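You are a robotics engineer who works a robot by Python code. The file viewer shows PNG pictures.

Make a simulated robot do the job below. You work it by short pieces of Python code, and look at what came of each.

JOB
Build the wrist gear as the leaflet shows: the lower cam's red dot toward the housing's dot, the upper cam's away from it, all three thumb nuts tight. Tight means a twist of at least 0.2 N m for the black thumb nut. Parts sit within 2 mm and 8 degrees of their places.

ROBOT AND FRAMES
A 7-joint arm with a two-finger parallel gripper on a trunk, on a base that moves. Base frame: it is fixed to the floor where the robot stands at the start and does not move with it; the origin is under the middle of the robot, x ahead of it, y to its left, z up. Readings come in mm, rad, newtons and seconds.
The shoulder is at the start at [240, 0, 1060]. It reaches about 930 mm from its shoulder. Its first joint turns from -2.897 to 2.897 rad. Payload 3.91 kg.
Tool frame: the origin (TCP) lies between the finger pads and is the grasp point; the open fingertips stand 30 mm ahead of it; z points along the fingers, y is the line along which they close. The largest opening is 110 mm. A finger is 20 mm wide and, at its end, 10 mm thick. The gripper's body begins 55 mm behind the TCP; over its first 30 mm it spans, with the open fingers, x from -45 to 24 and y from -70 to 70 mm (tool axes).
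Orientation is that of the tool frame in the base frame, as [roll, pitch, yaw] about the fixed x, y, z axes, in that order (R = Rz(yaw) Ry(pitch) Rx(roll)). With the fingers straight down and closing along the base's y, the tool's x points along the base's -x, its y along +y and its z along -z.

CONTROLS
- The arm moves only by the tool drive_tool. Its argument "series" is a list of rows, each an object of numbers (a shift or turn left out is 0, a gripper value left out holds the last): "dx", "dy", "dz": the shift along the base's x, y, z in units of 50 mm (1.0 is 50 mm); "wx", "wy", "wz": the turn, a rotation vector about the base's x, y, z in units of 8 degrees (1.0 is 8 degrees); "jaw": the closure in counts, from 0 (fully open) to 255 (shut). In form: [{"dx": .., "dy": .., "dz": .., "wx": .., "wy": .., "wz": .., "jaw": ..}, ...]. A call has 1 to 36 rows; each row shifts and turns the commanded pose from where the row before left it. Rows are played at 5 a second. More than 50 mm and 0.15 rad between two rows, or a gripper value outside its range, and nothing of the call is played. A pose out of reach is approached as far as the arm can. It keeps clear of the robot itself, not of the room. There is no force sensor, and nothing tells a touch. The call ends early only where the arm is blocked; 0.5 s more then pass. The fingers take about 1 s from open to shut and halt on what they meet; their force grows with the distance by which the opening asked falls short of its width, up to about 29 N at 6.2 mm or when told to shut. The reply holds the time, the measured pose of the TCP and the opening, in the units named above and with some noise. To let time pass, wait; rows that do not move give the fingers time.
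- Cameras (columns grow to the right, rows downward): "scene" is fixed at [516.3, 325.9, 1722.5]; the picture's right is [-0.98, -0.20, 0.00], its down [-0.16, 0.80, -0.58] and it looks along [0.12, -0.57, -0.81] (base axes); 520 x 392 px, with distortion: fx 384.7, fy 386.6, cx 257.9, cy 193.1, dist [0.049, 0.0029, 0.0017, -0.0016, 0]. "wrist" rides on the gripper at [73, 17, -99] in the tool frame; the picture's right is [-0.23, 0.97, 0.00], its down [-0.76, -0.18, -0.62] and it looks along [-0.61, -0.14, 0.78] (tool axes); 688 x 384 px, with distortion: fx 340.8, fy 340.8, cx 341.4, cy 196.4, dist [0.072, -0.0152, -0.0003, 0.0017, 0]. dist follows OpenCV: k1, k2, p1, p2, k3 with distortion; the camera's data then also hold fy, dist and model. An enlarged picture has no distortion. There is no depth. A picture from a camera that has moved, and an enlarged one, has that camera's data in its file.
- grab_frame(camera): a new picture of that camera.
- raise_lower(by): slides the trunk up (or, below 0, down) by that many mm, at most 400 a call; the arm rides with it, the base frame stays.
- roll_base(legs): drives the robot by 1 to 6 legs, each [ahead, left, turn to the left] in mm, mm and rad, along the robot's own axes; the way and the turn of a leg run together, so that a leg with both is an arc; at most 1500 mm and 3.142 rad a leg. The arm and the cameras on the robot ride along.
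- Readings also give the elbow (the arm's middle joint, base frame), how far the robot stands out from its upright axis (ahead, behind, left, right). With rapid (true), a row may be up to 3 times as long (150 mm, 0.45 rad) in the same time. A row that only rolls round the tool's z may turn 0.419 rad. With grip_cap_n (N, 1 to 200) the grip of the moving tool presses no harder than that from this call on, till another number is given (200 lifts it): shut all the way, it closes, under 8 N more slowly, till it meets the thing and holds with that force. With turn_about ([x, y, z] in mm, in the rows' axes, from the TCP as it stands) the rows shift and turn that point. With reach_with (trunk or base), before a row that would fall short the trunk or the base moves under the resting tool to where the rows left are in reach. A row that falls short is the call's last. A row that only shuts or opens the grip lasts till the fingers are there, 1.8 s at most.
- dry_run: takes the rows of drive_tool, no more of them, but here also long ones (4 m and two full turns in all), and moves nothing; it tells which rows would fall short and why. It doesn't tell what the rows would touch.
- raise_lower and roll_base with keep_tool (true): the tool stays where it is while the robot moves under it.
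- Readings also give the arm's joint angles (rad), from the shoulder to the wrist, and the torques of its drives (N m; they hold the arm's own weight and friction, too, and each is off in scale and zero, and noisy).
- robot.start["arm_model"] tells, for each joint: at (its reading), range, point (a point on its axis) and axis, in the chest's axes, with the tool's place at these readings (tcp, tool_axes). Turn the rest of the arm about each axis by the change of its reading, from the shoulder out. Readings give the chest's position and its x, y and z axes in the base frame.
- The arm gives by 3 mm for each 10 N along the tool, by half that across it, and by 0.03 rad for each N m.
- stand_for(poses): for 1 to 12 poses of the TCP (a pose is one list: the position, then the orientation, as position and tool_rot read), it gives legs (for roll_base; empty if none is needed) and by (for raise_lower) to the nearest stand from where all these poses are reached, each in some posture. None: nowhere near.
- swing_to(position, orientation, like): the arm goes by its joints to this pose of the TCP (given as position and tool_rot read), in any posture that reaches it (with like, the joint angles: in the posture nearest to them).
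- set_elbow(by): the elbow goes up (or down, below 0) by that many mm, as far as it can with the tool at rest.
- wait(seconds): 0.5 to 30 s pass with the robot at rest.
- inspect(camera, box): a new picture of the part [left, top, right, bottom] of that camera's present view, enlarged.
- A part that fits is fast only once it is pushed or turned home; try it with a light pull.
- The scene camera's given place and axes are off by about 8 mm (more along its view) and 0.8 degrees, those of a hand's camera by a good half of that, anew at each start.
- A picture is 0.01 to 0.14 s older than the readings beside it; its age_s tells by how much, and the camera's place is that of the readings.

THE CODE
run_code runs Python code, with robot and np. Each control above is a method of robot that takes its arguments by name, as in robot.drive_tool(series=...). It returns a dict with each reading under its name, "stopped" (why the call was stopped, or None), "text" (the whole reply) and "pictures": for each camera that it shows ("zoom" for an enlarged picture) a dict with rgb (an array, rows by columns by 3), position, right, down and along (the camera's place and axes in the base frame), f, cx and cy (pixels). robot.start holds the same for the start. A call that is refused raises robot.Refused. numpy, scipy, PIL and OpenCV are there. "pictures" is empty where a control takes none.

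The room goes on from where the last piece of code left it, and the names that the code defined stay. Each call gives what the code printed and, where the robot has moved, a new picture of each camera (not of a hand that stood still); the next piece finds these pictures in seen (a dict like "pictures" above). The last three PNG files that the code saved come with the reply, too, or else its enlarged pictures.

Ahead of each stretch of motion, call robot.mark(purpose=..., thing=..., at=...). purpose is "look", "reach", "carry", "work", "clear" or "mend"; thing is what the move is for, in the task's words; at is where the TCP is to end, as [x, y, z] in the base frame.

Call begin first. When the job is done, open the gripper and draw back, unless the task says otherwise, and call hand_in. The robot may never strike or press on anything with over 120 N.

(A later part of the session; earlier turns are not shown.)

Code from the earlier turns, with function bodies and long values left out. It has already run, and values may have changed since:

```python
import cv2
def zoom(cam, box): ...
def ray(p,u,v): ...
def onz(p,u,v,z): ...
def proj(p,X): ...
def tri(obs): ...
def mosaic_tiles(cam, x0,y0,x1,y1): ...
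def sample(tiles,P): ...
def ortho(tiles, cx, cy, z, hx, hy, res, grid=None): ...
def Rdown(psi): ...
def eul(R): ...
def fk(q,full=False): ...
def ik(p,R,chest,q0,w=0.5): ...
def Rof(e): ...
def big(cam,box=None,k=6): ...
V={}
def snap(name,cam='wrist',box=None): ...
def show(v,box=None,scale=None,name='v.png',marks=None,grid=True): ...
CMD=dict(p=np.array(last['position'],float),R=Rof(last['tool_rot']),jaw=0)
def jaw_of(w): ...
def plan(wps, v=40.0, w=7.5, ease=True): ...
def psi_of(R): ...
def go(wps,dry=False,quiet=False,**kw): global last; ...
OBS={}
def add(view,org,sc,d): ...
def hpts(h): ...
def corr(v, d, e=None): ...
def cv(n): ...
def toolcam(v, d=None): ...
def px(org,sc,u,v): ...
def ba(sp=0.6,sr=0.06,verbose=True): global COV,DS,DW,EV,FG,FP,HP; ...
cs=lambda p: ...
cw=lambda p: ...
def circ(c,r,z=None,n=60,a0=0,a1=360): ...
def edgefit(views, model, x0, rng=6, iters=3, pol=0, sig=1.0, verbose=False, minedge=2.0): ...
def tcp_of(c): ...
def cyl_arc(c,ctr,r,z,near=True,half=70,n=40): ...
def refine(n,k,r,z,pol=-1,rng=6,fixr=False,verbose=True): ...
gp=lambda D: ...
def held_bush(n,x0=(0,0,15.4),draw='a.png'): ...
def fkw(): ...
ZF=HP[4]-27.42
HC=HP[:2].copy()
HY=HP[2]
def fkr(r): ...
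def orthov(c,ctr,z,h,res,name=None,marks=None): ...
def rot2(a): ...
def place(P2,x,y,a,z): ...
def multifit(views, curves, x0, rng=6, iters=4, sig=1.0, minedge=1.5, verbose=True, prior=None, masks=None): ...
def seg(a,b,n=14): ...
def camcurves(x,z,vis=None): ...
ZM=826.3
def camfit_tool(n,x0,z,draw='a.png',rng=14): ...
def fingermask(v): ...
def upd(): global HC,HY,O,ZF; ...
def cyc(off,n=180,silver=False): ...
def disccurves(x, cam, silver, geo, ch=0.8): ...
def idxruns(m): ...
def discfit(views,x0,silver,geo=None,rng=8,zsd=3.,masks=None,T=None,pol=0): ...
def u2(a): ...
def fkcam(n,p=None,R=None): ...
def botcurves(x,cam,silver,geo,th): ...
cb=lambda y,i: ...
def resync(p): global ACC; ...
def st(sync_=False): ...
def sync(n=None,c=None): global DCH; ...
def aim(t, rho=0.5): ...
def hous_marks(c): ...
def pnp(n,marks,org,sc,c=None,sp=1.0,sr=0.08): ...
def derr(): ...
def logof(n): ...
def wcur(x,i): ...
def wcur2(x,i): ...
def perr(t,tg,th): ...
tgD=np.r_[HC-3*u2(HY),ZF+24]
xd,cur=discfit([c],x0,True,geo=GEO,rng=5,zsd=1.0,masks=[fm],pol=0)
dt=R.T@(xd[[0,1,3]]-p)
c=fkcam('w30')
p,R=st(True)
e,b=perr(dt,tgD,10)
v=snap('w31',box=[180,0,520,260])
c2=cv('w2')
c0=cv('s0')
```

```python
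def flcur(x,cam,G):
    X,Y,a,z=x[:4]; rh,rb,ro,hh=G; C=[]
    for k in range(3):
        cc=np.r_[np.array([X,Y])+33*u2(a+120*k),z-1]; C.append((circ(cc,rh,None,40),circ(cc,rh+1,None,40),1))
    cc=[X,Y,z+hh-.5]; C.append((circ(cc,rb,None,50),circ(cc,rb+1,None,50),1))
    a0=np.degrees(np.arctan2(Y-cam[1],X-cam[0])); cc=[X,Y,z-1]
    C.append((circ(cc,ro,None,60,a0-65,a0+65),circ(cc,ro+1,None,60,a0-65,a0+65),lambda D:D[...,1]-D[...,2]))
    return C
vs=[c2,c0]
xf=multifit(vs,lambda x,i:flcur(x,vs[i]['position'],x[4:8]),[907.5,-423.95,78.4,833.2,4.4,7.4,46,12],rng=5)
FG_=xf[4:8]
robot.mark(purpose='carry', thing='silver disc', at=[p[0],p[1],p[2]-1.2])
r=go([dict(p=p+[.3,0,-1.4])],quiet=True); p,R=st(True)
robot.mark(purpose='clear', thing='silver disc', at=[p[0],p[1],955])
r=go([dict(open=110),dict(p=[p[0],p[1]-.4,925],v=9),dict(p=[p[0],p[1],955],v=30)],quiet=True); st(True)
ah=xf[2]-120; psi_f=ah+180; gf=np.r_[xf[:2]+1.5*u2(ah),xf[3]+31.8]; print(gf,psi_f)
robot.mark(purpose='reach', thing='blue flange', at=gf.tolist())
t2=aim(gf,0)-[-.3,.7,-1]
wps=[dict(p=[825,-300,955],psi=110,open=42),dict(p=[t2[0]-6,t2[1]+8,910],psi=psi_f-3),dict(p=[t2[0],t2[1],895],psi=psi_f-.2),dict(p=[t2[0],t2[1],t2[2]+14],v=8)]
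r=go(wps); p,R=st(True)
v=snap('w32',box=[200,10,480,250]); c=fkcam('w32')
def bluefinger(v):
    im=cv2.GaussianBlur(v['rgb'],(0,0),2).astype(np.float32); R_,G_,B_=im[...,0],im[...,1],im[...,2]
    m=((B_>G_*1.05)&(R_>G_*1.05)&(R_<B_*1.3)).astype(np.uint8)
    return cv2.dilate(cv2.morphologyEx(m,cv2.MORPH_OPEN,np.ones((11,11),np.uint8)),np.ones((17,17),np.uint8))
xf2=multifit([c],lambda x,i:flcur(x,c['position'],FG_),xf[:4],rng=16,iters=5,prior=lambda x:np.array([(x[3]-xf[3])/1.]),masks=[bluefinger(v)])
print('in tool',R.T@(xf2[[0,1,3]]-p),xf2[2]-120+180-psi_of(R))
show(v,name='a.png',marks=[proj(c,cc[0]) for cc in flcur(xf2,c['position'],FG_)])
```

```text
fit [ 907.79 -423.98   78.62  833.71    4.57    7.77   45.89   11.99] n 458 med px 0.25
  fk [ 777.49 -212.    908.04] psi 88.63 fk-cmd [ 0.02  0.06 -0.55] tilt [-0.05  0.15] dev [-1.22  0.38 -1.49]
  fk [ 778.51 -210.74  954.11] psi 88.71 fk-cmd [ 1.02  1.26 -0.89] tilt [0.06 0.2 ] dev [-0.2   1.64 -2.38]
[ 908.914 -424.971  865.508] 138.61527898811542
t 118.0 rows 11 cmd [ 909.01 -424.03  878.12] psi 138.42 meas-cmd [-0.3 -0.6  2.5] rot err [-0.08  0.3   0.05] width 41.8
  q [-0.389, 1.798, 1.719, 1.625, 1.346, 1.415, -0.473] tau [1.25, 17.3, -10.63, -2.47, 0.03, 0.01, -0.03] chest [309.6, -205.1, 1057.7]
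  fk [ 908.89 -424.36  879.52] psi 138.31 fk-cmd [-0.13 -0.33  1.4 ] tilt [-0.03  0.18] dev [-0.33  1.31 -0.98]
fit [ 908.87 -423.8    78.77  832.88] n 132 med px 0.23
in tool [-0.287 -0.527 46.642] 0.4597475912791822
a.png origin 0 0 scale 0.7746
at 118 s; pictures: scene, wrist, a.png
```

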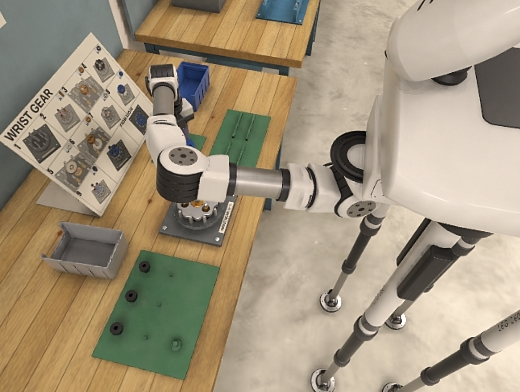

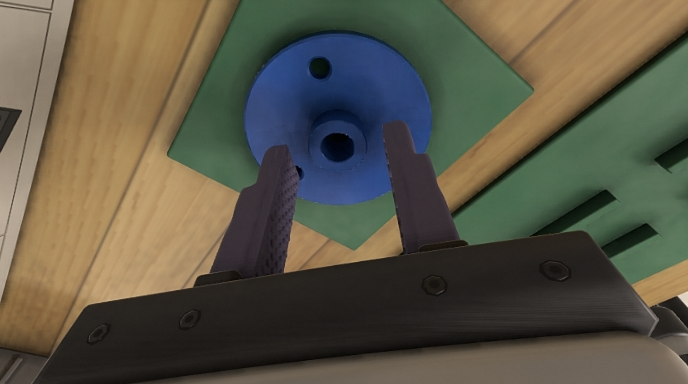

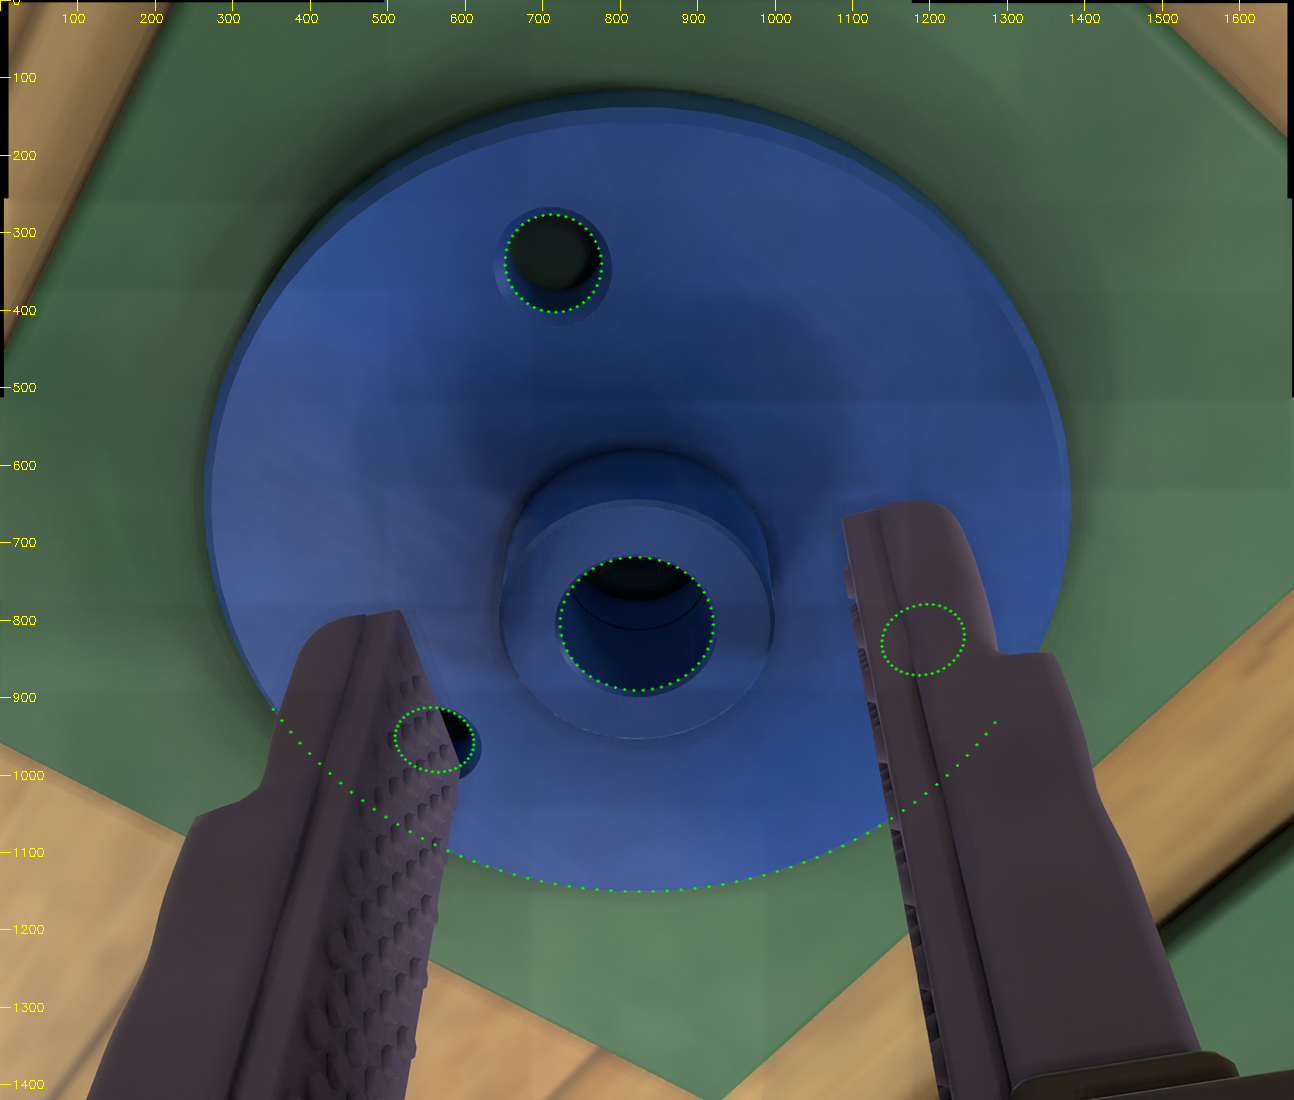

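```python
g=p+R@np.array([0.7,-.3,14.3])
r=go([dict(p=g,v=5),dict(open=0)]); p,R=st(True)
v=snap('w33',box=[200,10,480,250]); c=fkcam('w33')
xf3=multifit([c],lambda x,i:flcur(x,c['position'],FG_),xf2,rng=12,iters=5,prior=lambda x:np.array([(x[3]-xf2[3])/1.]),masks=[bluefinger(v)])
ft=R.T@(xf3[[0,1,3]]-p); fyaw=xf3[2]-120+180-psi_of(R); print('in tool',ft,fyaw)
show(v,name='a.png',marks=[proj(c,cc[0]) for cc in flcur(xf3,c['position'],FG_)])
```

```text
t 120.0 rows 4 cmd [ 909.56 -424.61  865.22] psi 138.42 meas-cmd [ 0.  -1.1  2.1] rot err [ 0.05  0.11 -0.24] width 27.4
  q [-0.386, 1.78, 1.737, 1.627, 1.365, 1.398, -0.478] tau [1.31, 17.72, -10.85, -3.16, -0.2, 0.15, 0.07] chest [309.5, -205.1, 1057.7]
  fk [ 908.89 -424.28  865.64] psi 138.36 fk-cmd [-0.67  0.34  0.42] tilt [0.01 0.19] dev [-1.    1.64 -0.57]
fit [ 908.47 -424.02   78.83  833.11] n 119 med px 0.24
in tool [-0.405  0.018 32.533] 0.47548957852211515
a.png origin 0 0 scale 0.7746
at 120 s; pictures: scene, wrist, a.png
```

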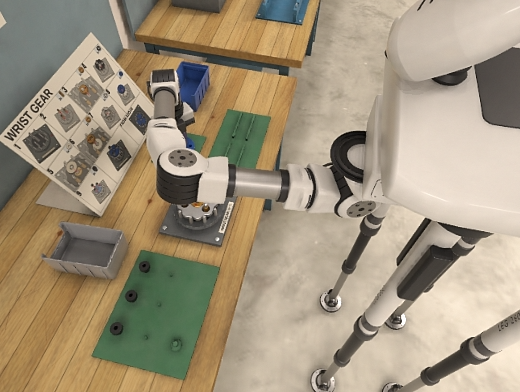

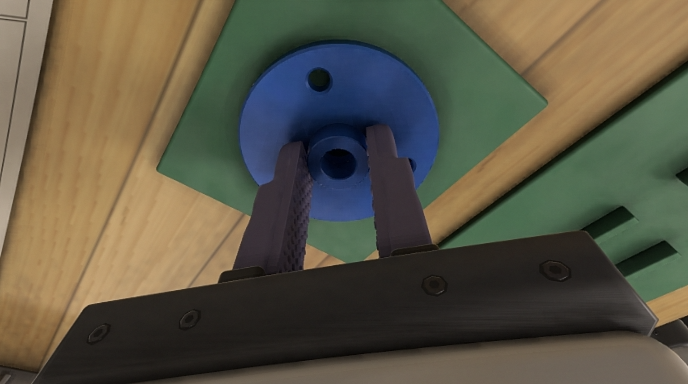

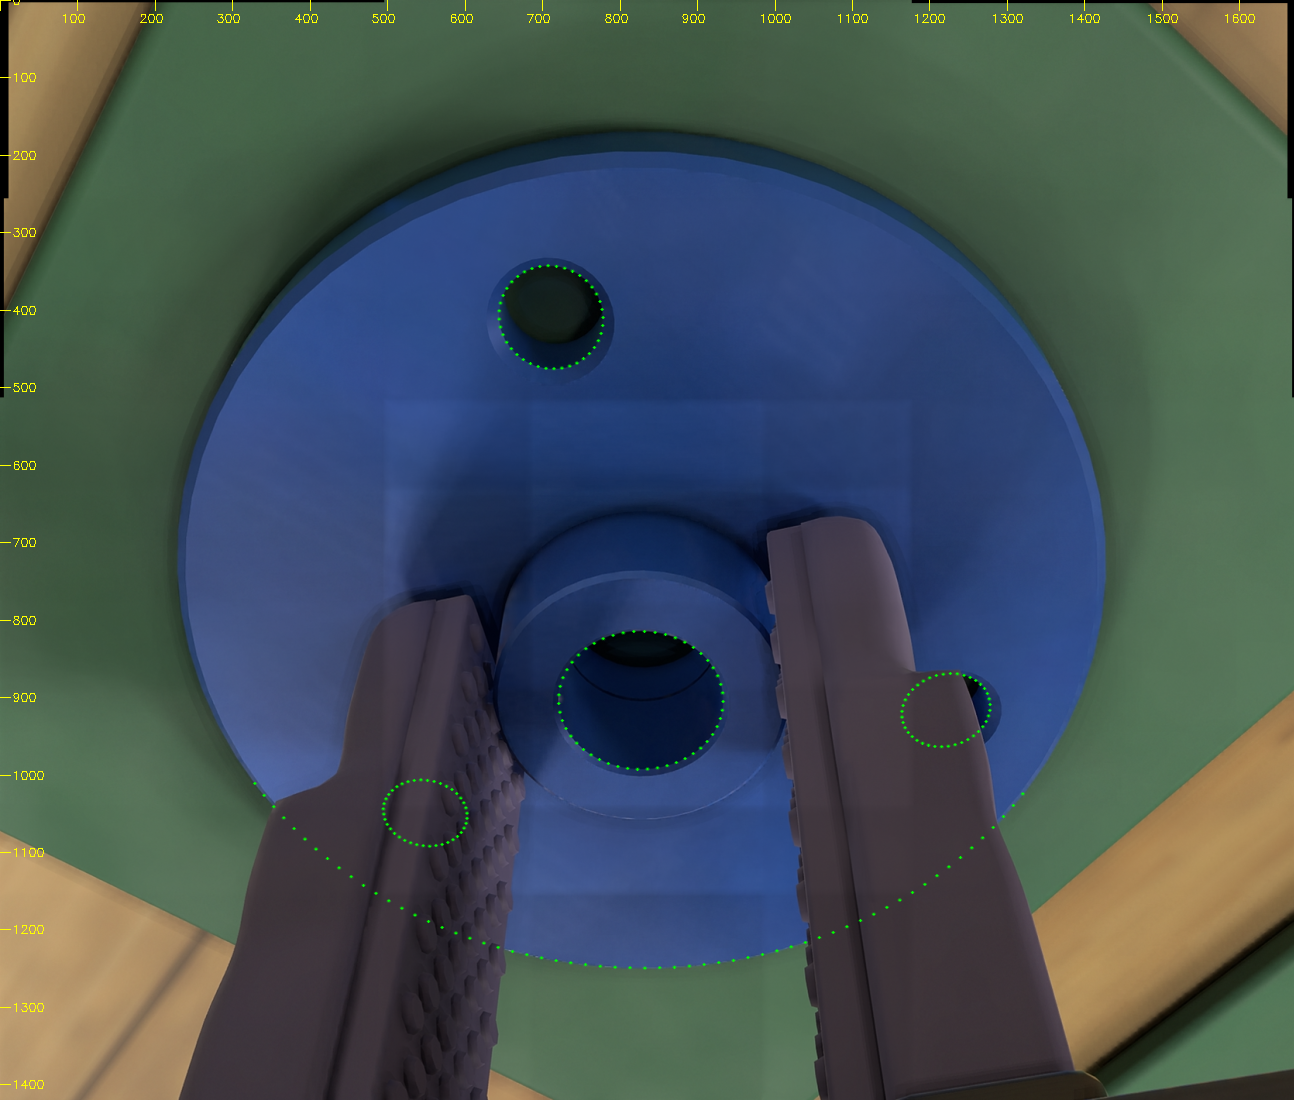

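```python
psi_t=HY+180-fyaw; tg=np.r_[HC,ZF+38]-Rdown(psi_t)@ft; print(psi_t,tg)
robot.mark(purpose='carry', thing='blue flange', at=tg.tolist())
t2=aim(tg,0)-[-.4,.8,0]; g=CMD['p'].copy()
r=go([dict(p=g+[0,0,10],v=10),dict(p=g+[-8,12,55],psi=131),dict(p=[865,-360,960],psi=117),dict(p=[t2[0]+10,t2[1]-15,971],psi=psi_t+2,v=35),dict(p=[t2[0],t2[1],969],psi=psi_t-.1,v=18),dict(p=[t2[0],t2[1],957.5],v=6)]); p,R=st(True)
v=snap('w34',box=[180,0,520,260]); c=fkcam('w34')
x0=np.r_[(p+R@ft)[:2],psi_of(R)+fyaw-60,(p+R@ft)[2]]
def flcur2(x,cam): return flcur(x,cam,FG_)
xf4=multifit([c],lambda x,i:flcur(x,c['position'],FG_),x0,rng=5,iters=4,prior=lambda x:np.array([(x[3]-x0[3])/.5]),masks=[bluefinger(v)])
print('in tool',R.T@(xf4[[0,1,3]]-p),xf4[2]-120+180-psi_of(R))
show(v,name='a.png',marks=hous_marks(c)+[(proj(c,cc[0]),(255,0,0)) for cc in flcur(xf4,c['position'],FG_)]); e,b=perr(ft,HC,7.2)
```

```text
88.21708853957928 [ 777.839 -211.484  932.383]
t 123.3 rows 14 cmd [ 777.24 -210.64  957.5 ] psi 88.12 meas-cmd [-2.1 -0.1 -0.2] rot err [0.06 0.02 0.21] width 27.4
  q [-1.141, 1.803, 1.368, 2.229, 1.264, 1.583, 0.487] tau [1.18, 12.77, -9.76, -3.17, -0.01, -0.02, 0.01] chest [309.6, -205.1, 1057.7]
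  fk [ 775.59 -210.97  957.49] psi 88.30 fk-cmd [-1.65 -0.33 -0.01] tilt [-0.11 -0.05] dev [-2.65  1.31 -0.57]
fit [ 775.65 -210.45   28.84  924.7 ] n 98 med px 0.26
in tool [-0.585 -0.008 32.785] 0.5401537727341719
a.png origin 0 0 scale 0.7157
  part err [-2.22  0.45] bottom 917.8
at 123 s; pictures: scene, wrist, a.png
```

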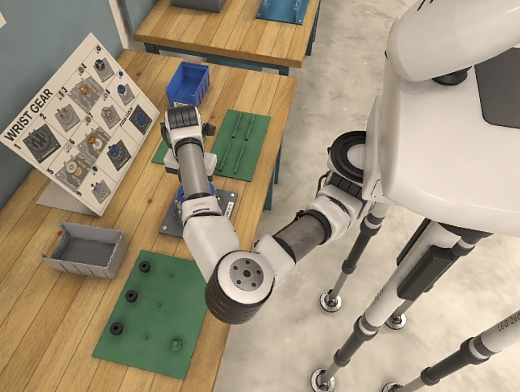

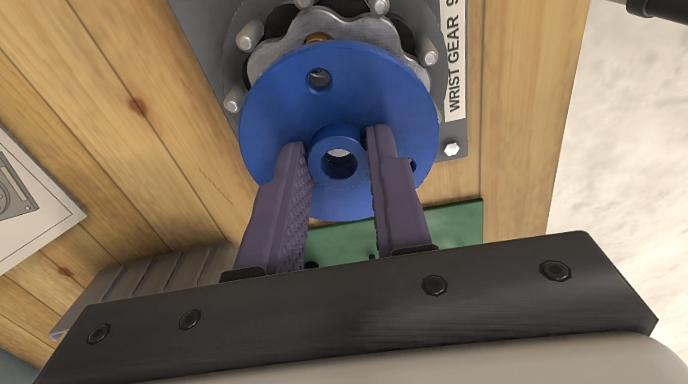

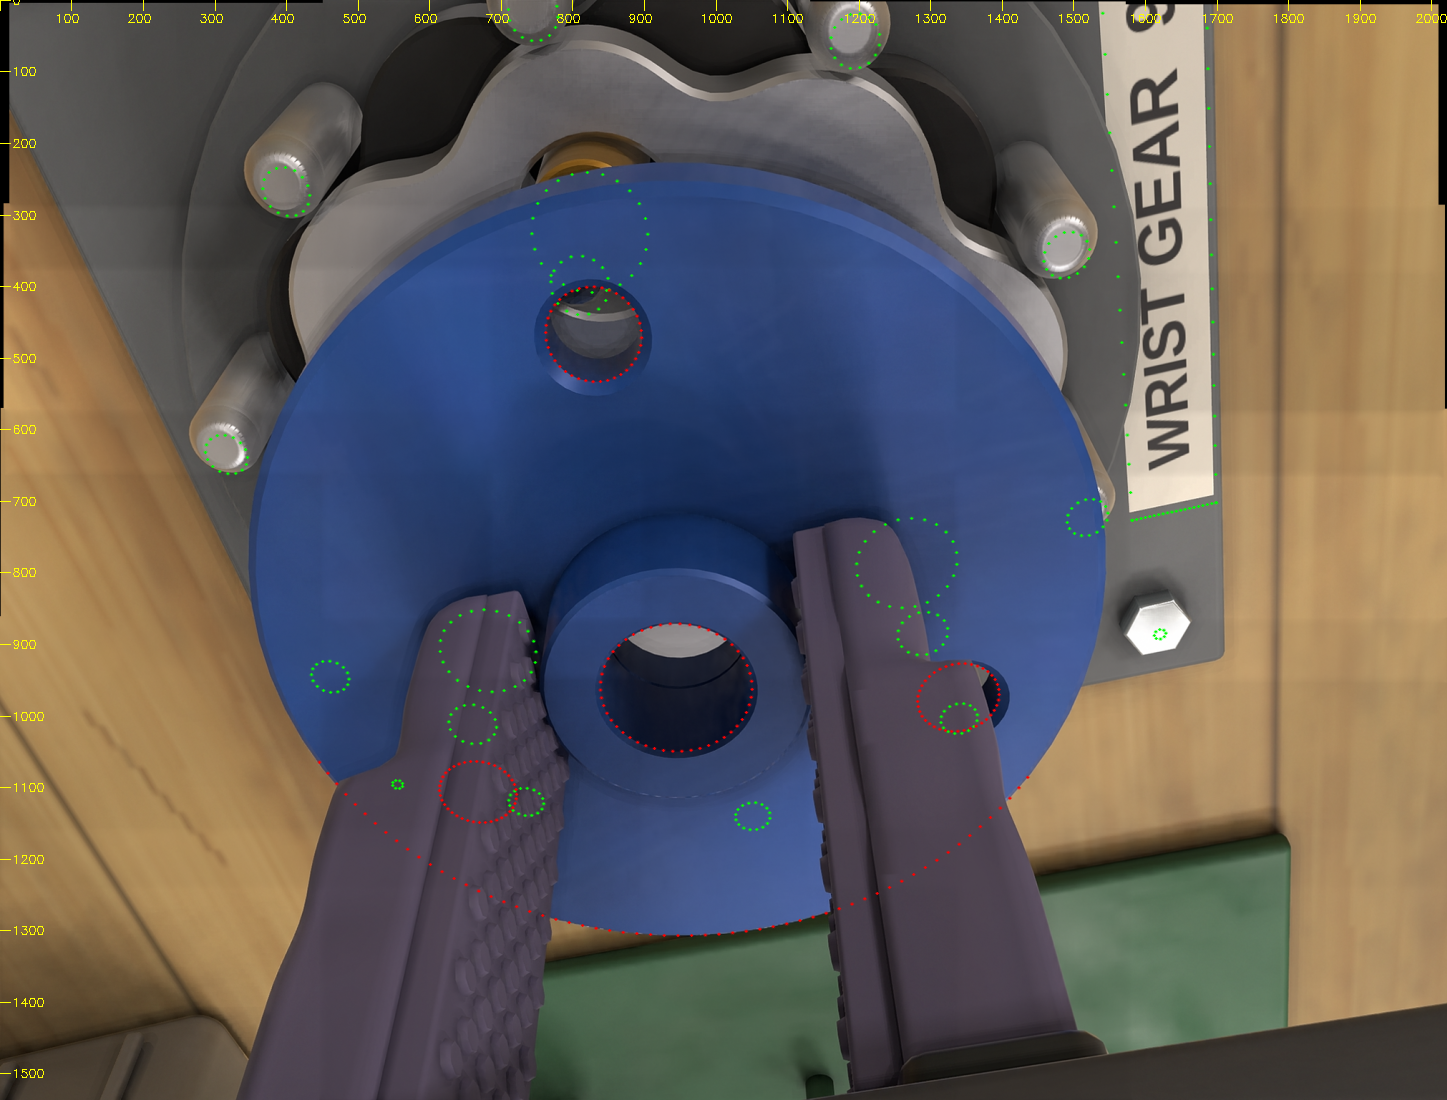

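```python
ft=R.T@(xf4[[0,1,3]]-p); fyaw=xf4[2]-120+180-psi_of(R)
c=pnp('w34',dict(r9=(851,33),r1=(283,187),r8=(1063,248),r2=(223,448),l2=(1213,494),l3=(1130,512),bmp=(1157,626)),(0,0),.7157)
p,R=sync(c=c); e,b=perr(ft,HC,7.2); print('yaw err',psi_of(R)+fyaw-180-HY)
r=go([dict(p=p+np.r_[-.6*e,914.2-b],n=2)]); p,R=st(True); e,b=perr(ft,HC,7.2)
v=snap('w35',box=[180,0,520,200]); c=fkcam('w35'); show(v,name='a.png',marks=hous_marks(c),scale=.7157)
```

```text
pnp [-0.2   0.01  0.43  0.22  0.03 -0.09] res [0.6 2.2 1.1 1.2 1.  0.9 0.7]
true [ 775.46 -210.6   958.21] psi 88.21 tilt [ 0.11 -0.02] true-cmd [-0.14  0.37  0.72] true-fk [-0.14  0.37  0.72]
  part err [-2.32  1.  ] bottom 918.2
yaw err 0.05672950056984405
t 123.9 rows 2 cmd [ 776.85 -211.2   954.19] psi 88.12 meas-cmd [ 2.  -1.1 -0.6] rot err [0.06 0.02 0.21] width 27.4
  q [-1.134, 1.799, 1.381, 2.225, 1.274, 1.578, 0.487] tau [1.34, 12.87, -9.96, -3.38, 0.0, -0.02, 0.02] chest [309.6, -205.1, 1057.7]
  fk [ 777.66 -211.41  953.8 ] psi 88.29 fk-cmd [ 0.81 -0.21 -0.39] tilt [-0.08  0.03] dev [-1.97  1.47 -0.24]
  part err [-0.17  0.21] bottom 913.8
a.png origin 0 0 scale 0.7157
at 124 s; pictures: scene, wrist, a.png
```

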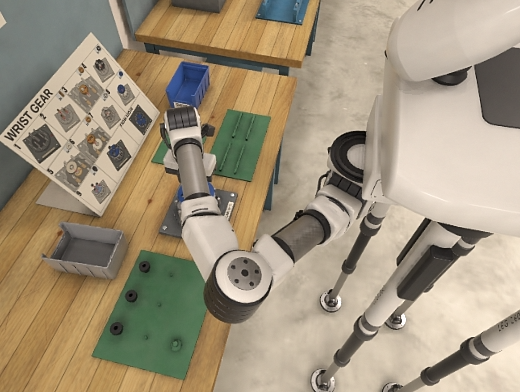

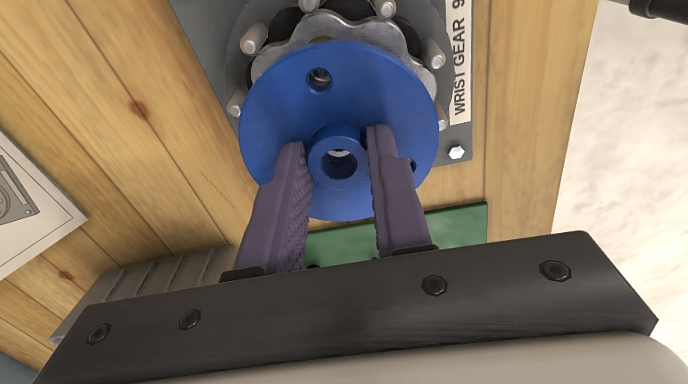

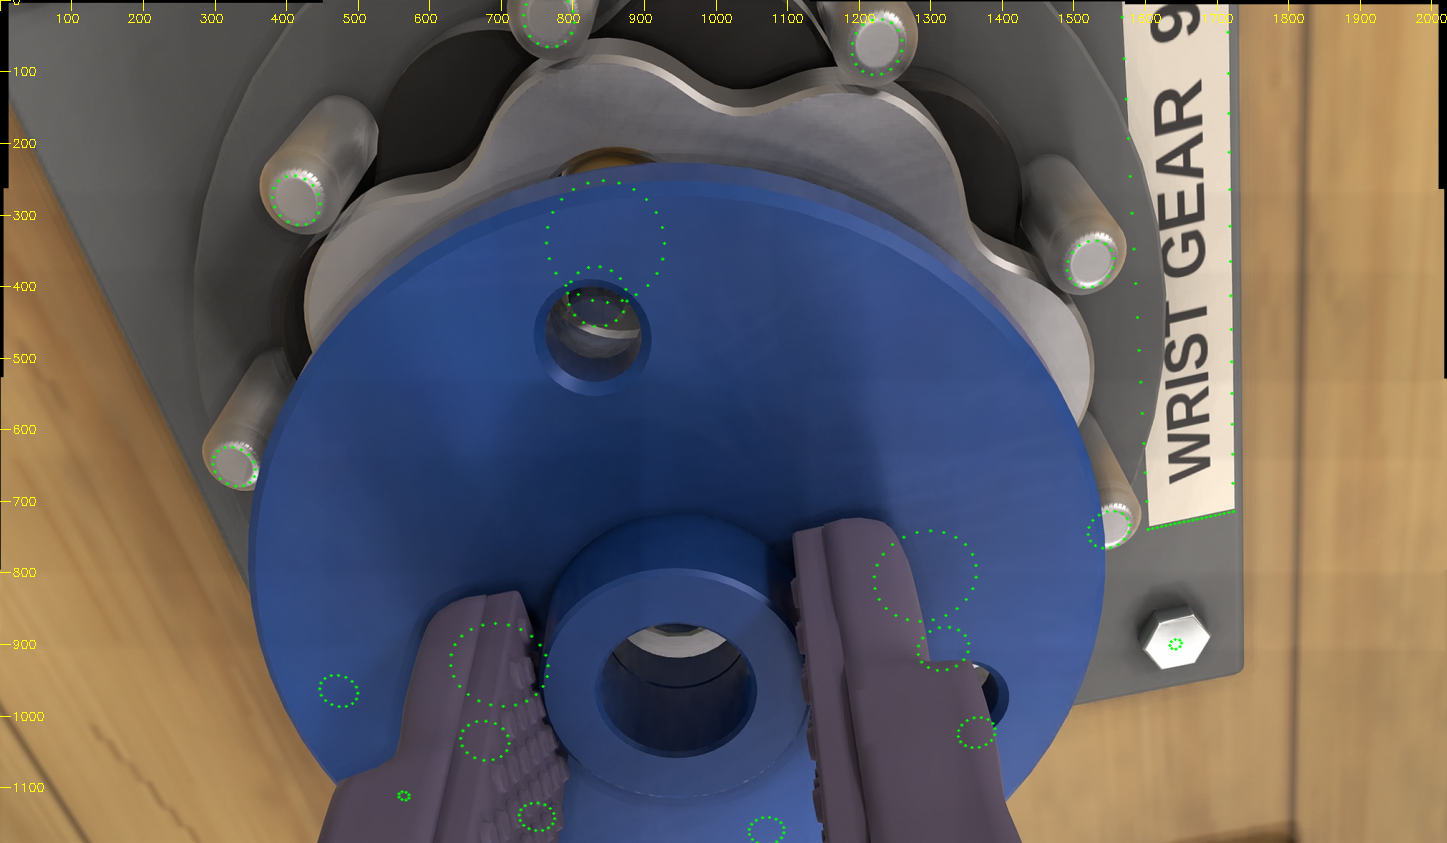

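```python
r=go([dict(p=p+np.r_[0,-.2,903-b],v=2.7)]); p,R=st(True); e,b=perr(ft,HC,7.2)
assert b<905
r=go([dict(p=p+np.r_[-.4*e,ZF+31-.8-b],v=3)]); p,R=st(True); e,b=perr(ft,HC,7.2)
v=snap('w36',box=[180,0,520,260]); c=fkcam('w36'); show(v,name='a.png',marks=hous_marks(c),scale=.7157)
```

```text
t 125.2 rows 5 cmd [ 777.66 -211.61  942.99] psi 88.12 meas-cmd [ 1.8 -0.7 -0.3] rot err [0.12 0.09 0.21] width 27.4
  q [-1.127, 1.789, 1.408, 2.231, 1.299, 1.566, 0.48] tau [2.25, 12.64, -10.64, -3.13, 0.14, -0.65, -0.02] chest [309.5, -205.0, 1057.7]
  fk [ 778.34 -212.3   942.83] psi 88.30 fk-cmd [ 0.69 -0.69 -0.15] tilt [0.14 0.1 ] dev [-1.29  0.78 -0.39]
  part err [ 0.48 -0.56] bottom 902.8
t 126.3 rows 4 cmd [ 778.15 -212.08  932.03] psi 88.12 meas-cmd [ 0.4 -0.   1.7] rot err [-0.06  0.03  0.21] width 27.4
  q [-1.131, 1.777, 1.429, 2.239, 1.321, 1.55, 0.478] tau [1.48, 12.31, -9.18, -2.73, -0.21, -0.01, 0.08] chest [309.5, -205.1, 1057.8]
  fk [ 778.47 -211.52  933.46] psi 88.44 fk-cmd [0.32 0.56 1.43] tilt [-0.15 -0.02] dev [-0.97  1.34  1.04]
  part err [0.67 0.06] bottom 893.5
a.png origin 0 0 scale 0.7157
at 126 s; pictures: scene, wrist, a.png
```

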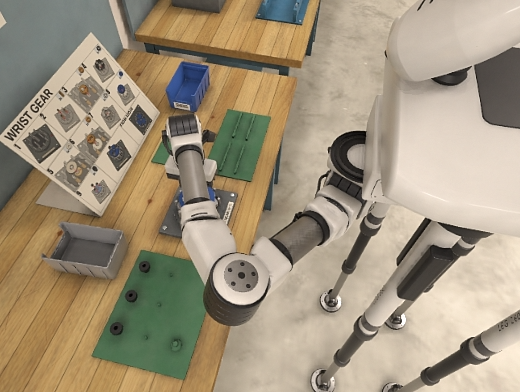

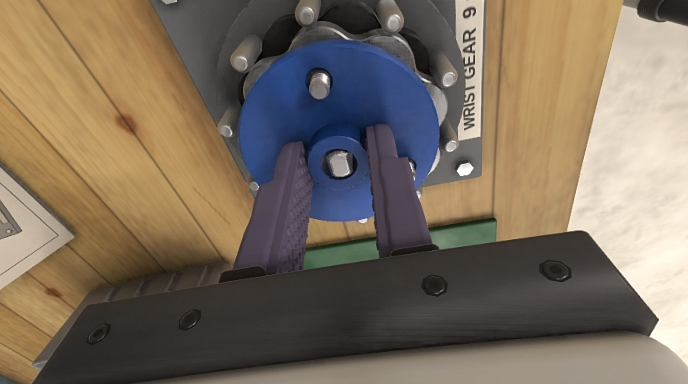

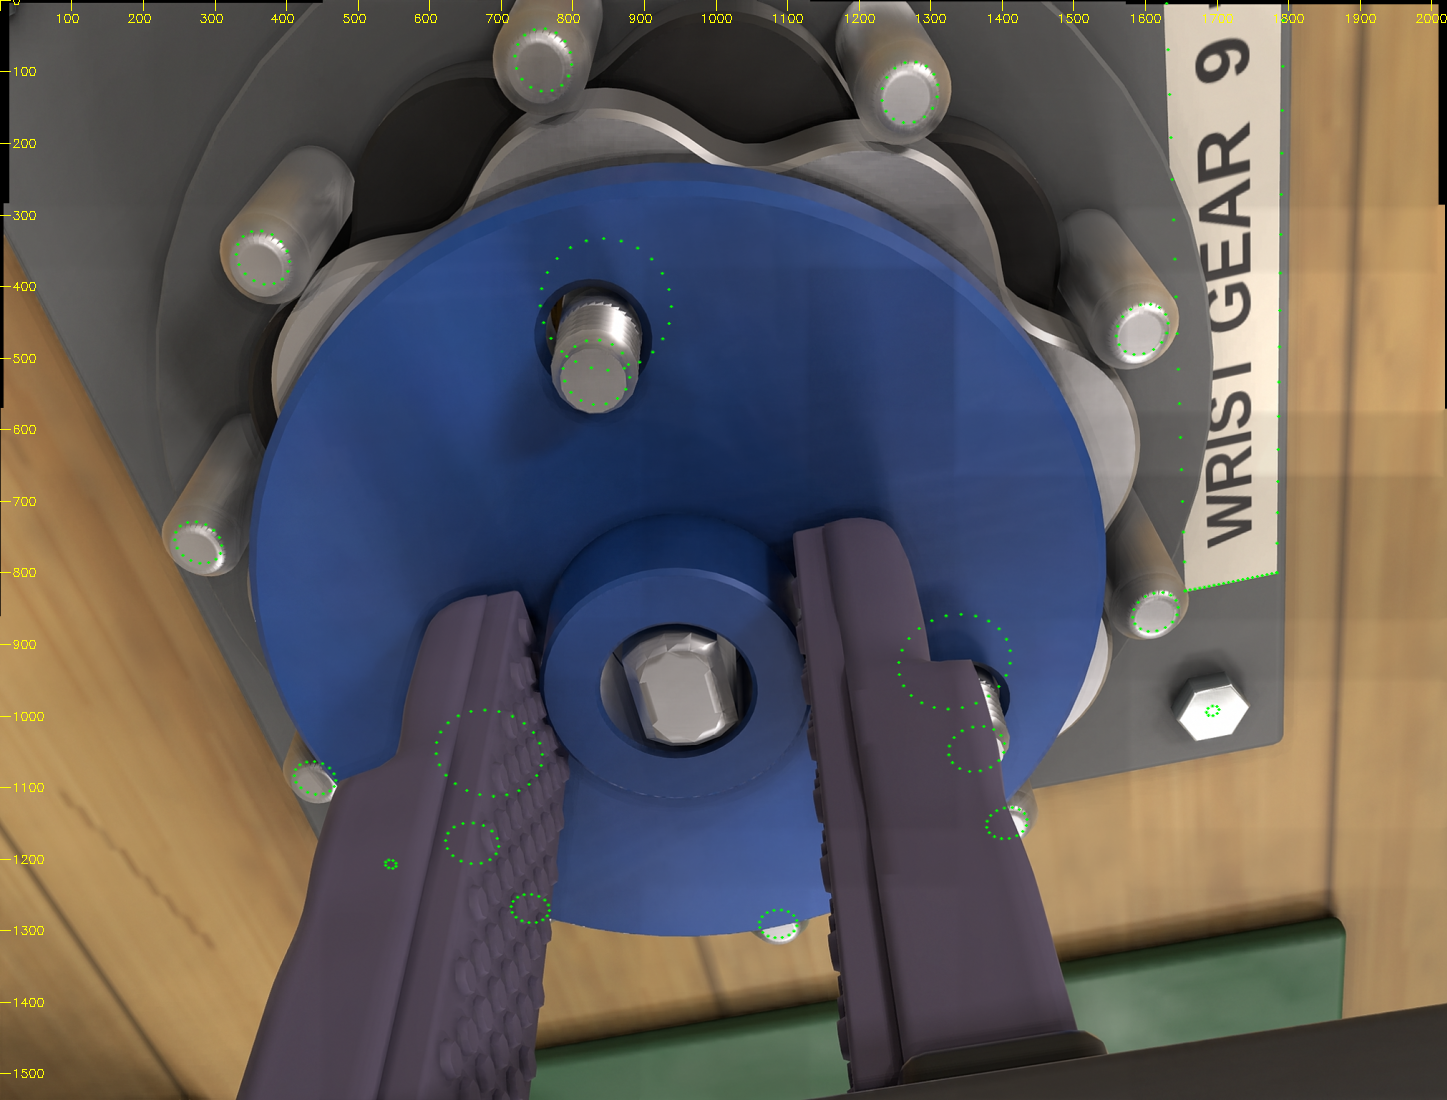

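```python
c0=cv('s0'); ZN=FP['n1'][2]
add('s0',(0,0),.6145,dict(n2=(258,748),n3=(206,865)))
refine('s0','n2',4.35,ZN,1,4); refine('s0','n3',4.35,ZN,1,4)
N=[FP['n1']]+[onz(c0,*OBS['s0'][k],ZN) for k in ('n2','n3')]; print(N)
c=cv('w6'); n=N[0]
show(V['w6'],[0,520,400,1000],scale=2.2,name='a.png',marks=[proj(c,circ(n,13,ZN,60)),(proj(c,circ(n,13,ZN-14,60)),(255,0,0)),(proj(c,circ(n,8,ZM,40)),(0,255,255))])
c=fkcam('w21',*fkr(logof('w21')))
c=fkcam('w10',*fkr(logof('w10')))
show(V['w10'],[0,0,520,540],scale=2,name='b.png',marks=[proj(c,circ(N[2],13,ZN,60)),proj(c,circ(N[2],4.35,ZN,30))])
c=fkcam('w8',*fkr(logof('w8')))
show(V['w8'],[0,1050,420,1480],scale=2.4,name='c.png',marks=[proj(c,circ(n,13,ZN,60)),(proj(c,circ(n,13,ZN-14,60)),(255,0,0)),(proj(c,circ(n,8,ZM,40)),(0,255,255))])
```

```text
fit [858.57  52.37   4.36] n 60 med px 0.24
s0 n2 moved [-1.1 -0.5]
fit [860.24 127.27   4.38] n 60 med px 0.23
s0 n3 moved [-1.3 -0.4]
[array([856.774, -22.521, 851.153]), array([858.571,  52.372, 851.153]), array([860.245, 127.269, 851.153])]
a.png origin 0 520 scale 2.2
b.png origin 0 0 scale 2
c.png origin 0 1050 scale 2.4
at 126 s; pictures: a.png, b.png, c.png
```

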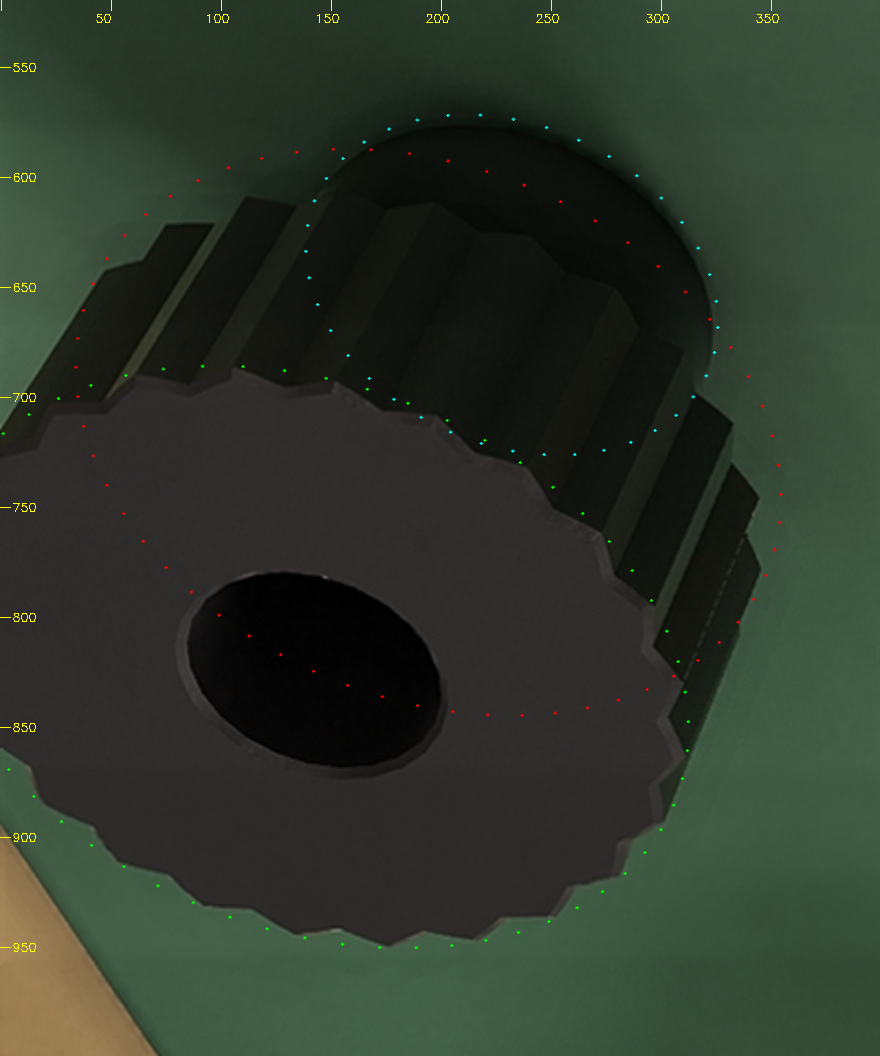

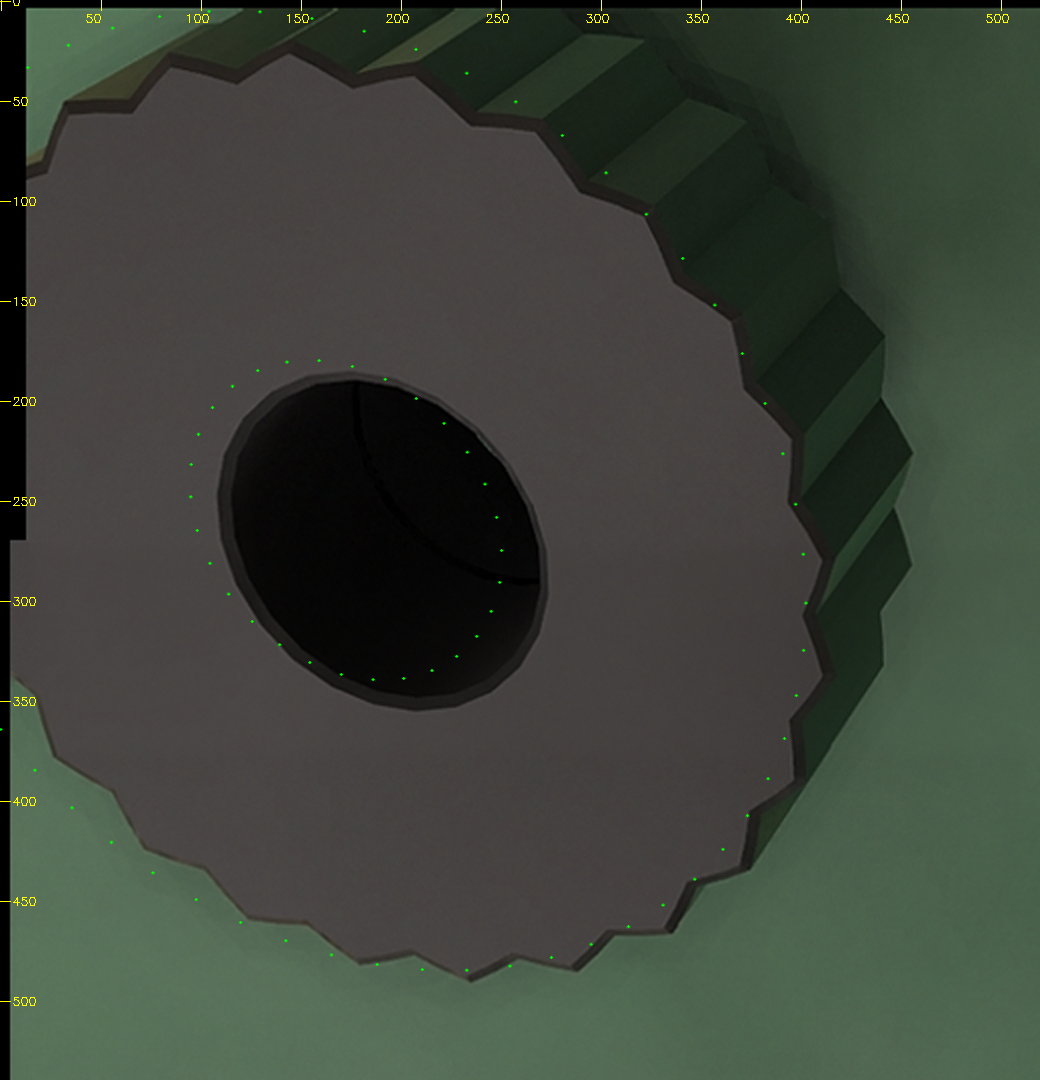

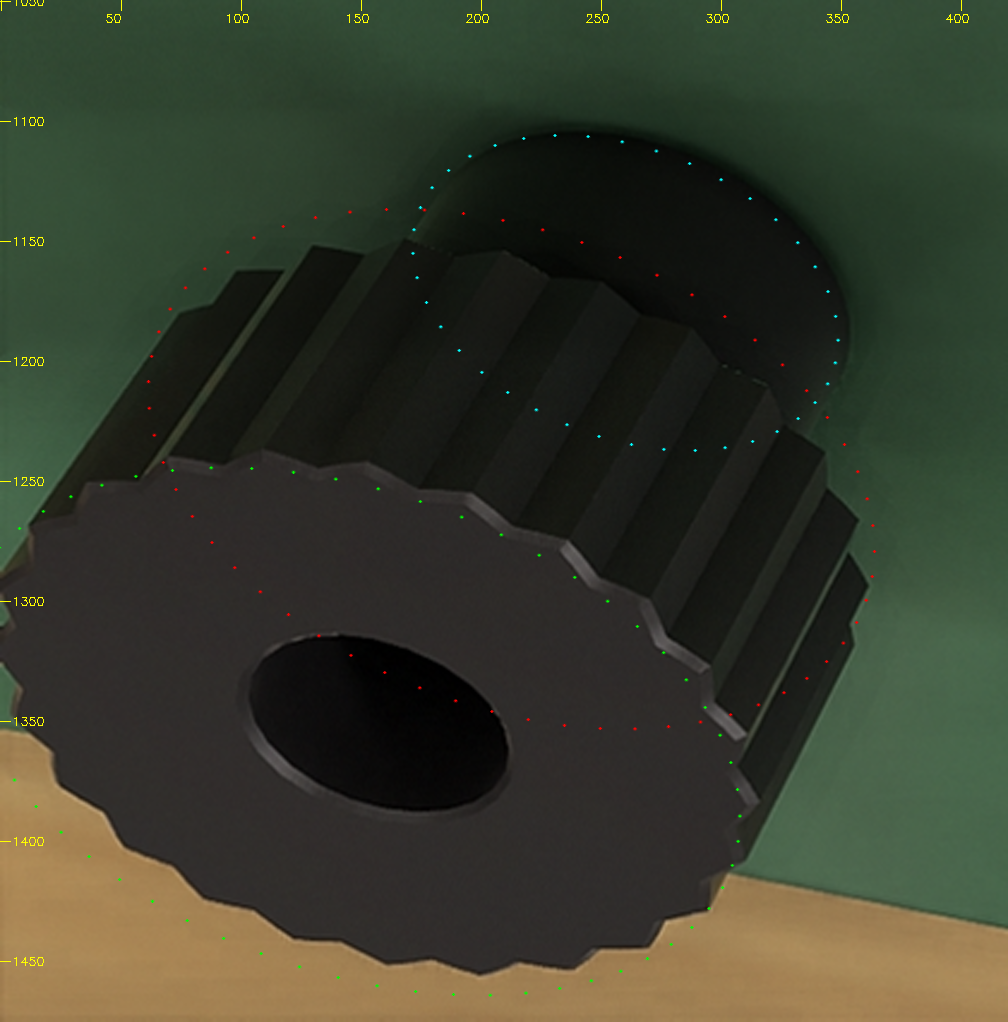

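```python
p,R=st(True)
robot.mark(purpose='clear', thing='blue flange', at=[p[0],p[1],958])
r=go([dict(open=35),dict(p=[p[0],p[1]-1,945],v=12),dict(p=[p[0],p[1]-1,958],v=15)],quiet=True); st(True)
def nutfit(n,x0,c=None,draw='a.png',rng=14,zsd=.5):
    c=fkcam(n) if c is None else c
    cur=lambda x,i:[(circ(x,4.33,x[2]-.15,60),circ(x,5.33,x[2]-.15,60),lambda D:D.mean(2))]
    x=multifit([c],cur,x0,rng=rng,iters=5,prior=lambda x:np.array([(x[2]-x0[2])/zsd*6]),minedge=1.0)
    if draw:
        u=proj(c,x); show(V[n],[u[0]-330,u[1]-420,u[0]+330,u[1]+250],scale=1.5,name=draw,marks=[proj(c,circ(x,4.33,x[2]-.15,30)),proj(c,circ(x,13,x[2]-.3,60)),(proj(c,circ(x,8,x[2]-24.6,40)),(255,0,0))])
    return x
def reach_nut(k,psi,via):
    g=np.r_[N[k][:2],ZN+21]
    robot.mark(purpose='reach', thing='black thumb nut %d'%(k+1), at=g.tolist())
    t2=aim(g,0)-[-.3,1,-.5]
    wps=via+[dict(p=[t2[0]-3,t2[1]-12,915],psi=psi-8,w=8.3),dict(p=[t2[0],t2[1],900],psi=psi,w=8.3),dict(p=[t2[0],t2[1],t2[2]+9],v=10)]
    go(wps); p,R=st(True)
    snap('n%d_a'%k,box=[270,70,410,210]); x=nutfit('n%d_a'%k,N[k],rng=22); print('in tool',R.T@(x-p)); return x
xn=reach_nut(0,200,[dict(p=[810,-135,958],psi=135,open=40,w=8.3)])
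s=snap('s6','scene',box=[160,170,245,243]); c5=cv('s6')
show(s,name='b.png',scale=2.2,marks=[proj(c5,circ(HC,45,ZF+38,90))])
```

```text
fk [ 778.47 -211.52  933.46] psi 88.44 fk-cmd [0. 0. 0.] tilt [-0.15 -0.02] dev [-0.97  1.34  1.04]
  fk [ 777.53 -213.06  957.96] psi 88.39 fk-cmd [-0.94 -0.54 -0.04] tilt [-0.12  0.  ] dev [-1.91  0.8   1.  ]
t 131.1 rows 16 cmd [855.16 -22.72 882.66] psi -160.00 meas-cmd [ 2.6  0.6 -1.6] rot err [ 0.21  0.02 -0.06] width 40.7
  q [-1.318, 1.827, 1.693, 1.874, 1.361, 1.384, -0.871] tau [1.33, 15.71, -10.54, -2.87, -0.03, 0.01, 0.09] chest [310.0, -204.5, 1060.5]
  fk [855.76 -21.14 882.08] psi -159.89 fk-cmd [ 0.6   1.59 -0.57] tilt [0.18 0.06] dev [-1.31  2.39  0.43]
fit [856.93 -22.25 852.42] n 61 med px 0.12
a.png origin 98 59 scale 1.5
in tool [ 0.714  1.547 29.655]
b.png origin 0 0 scale 2.2
at 131 s; pictures: scene, wrist, a.png, b.png
```

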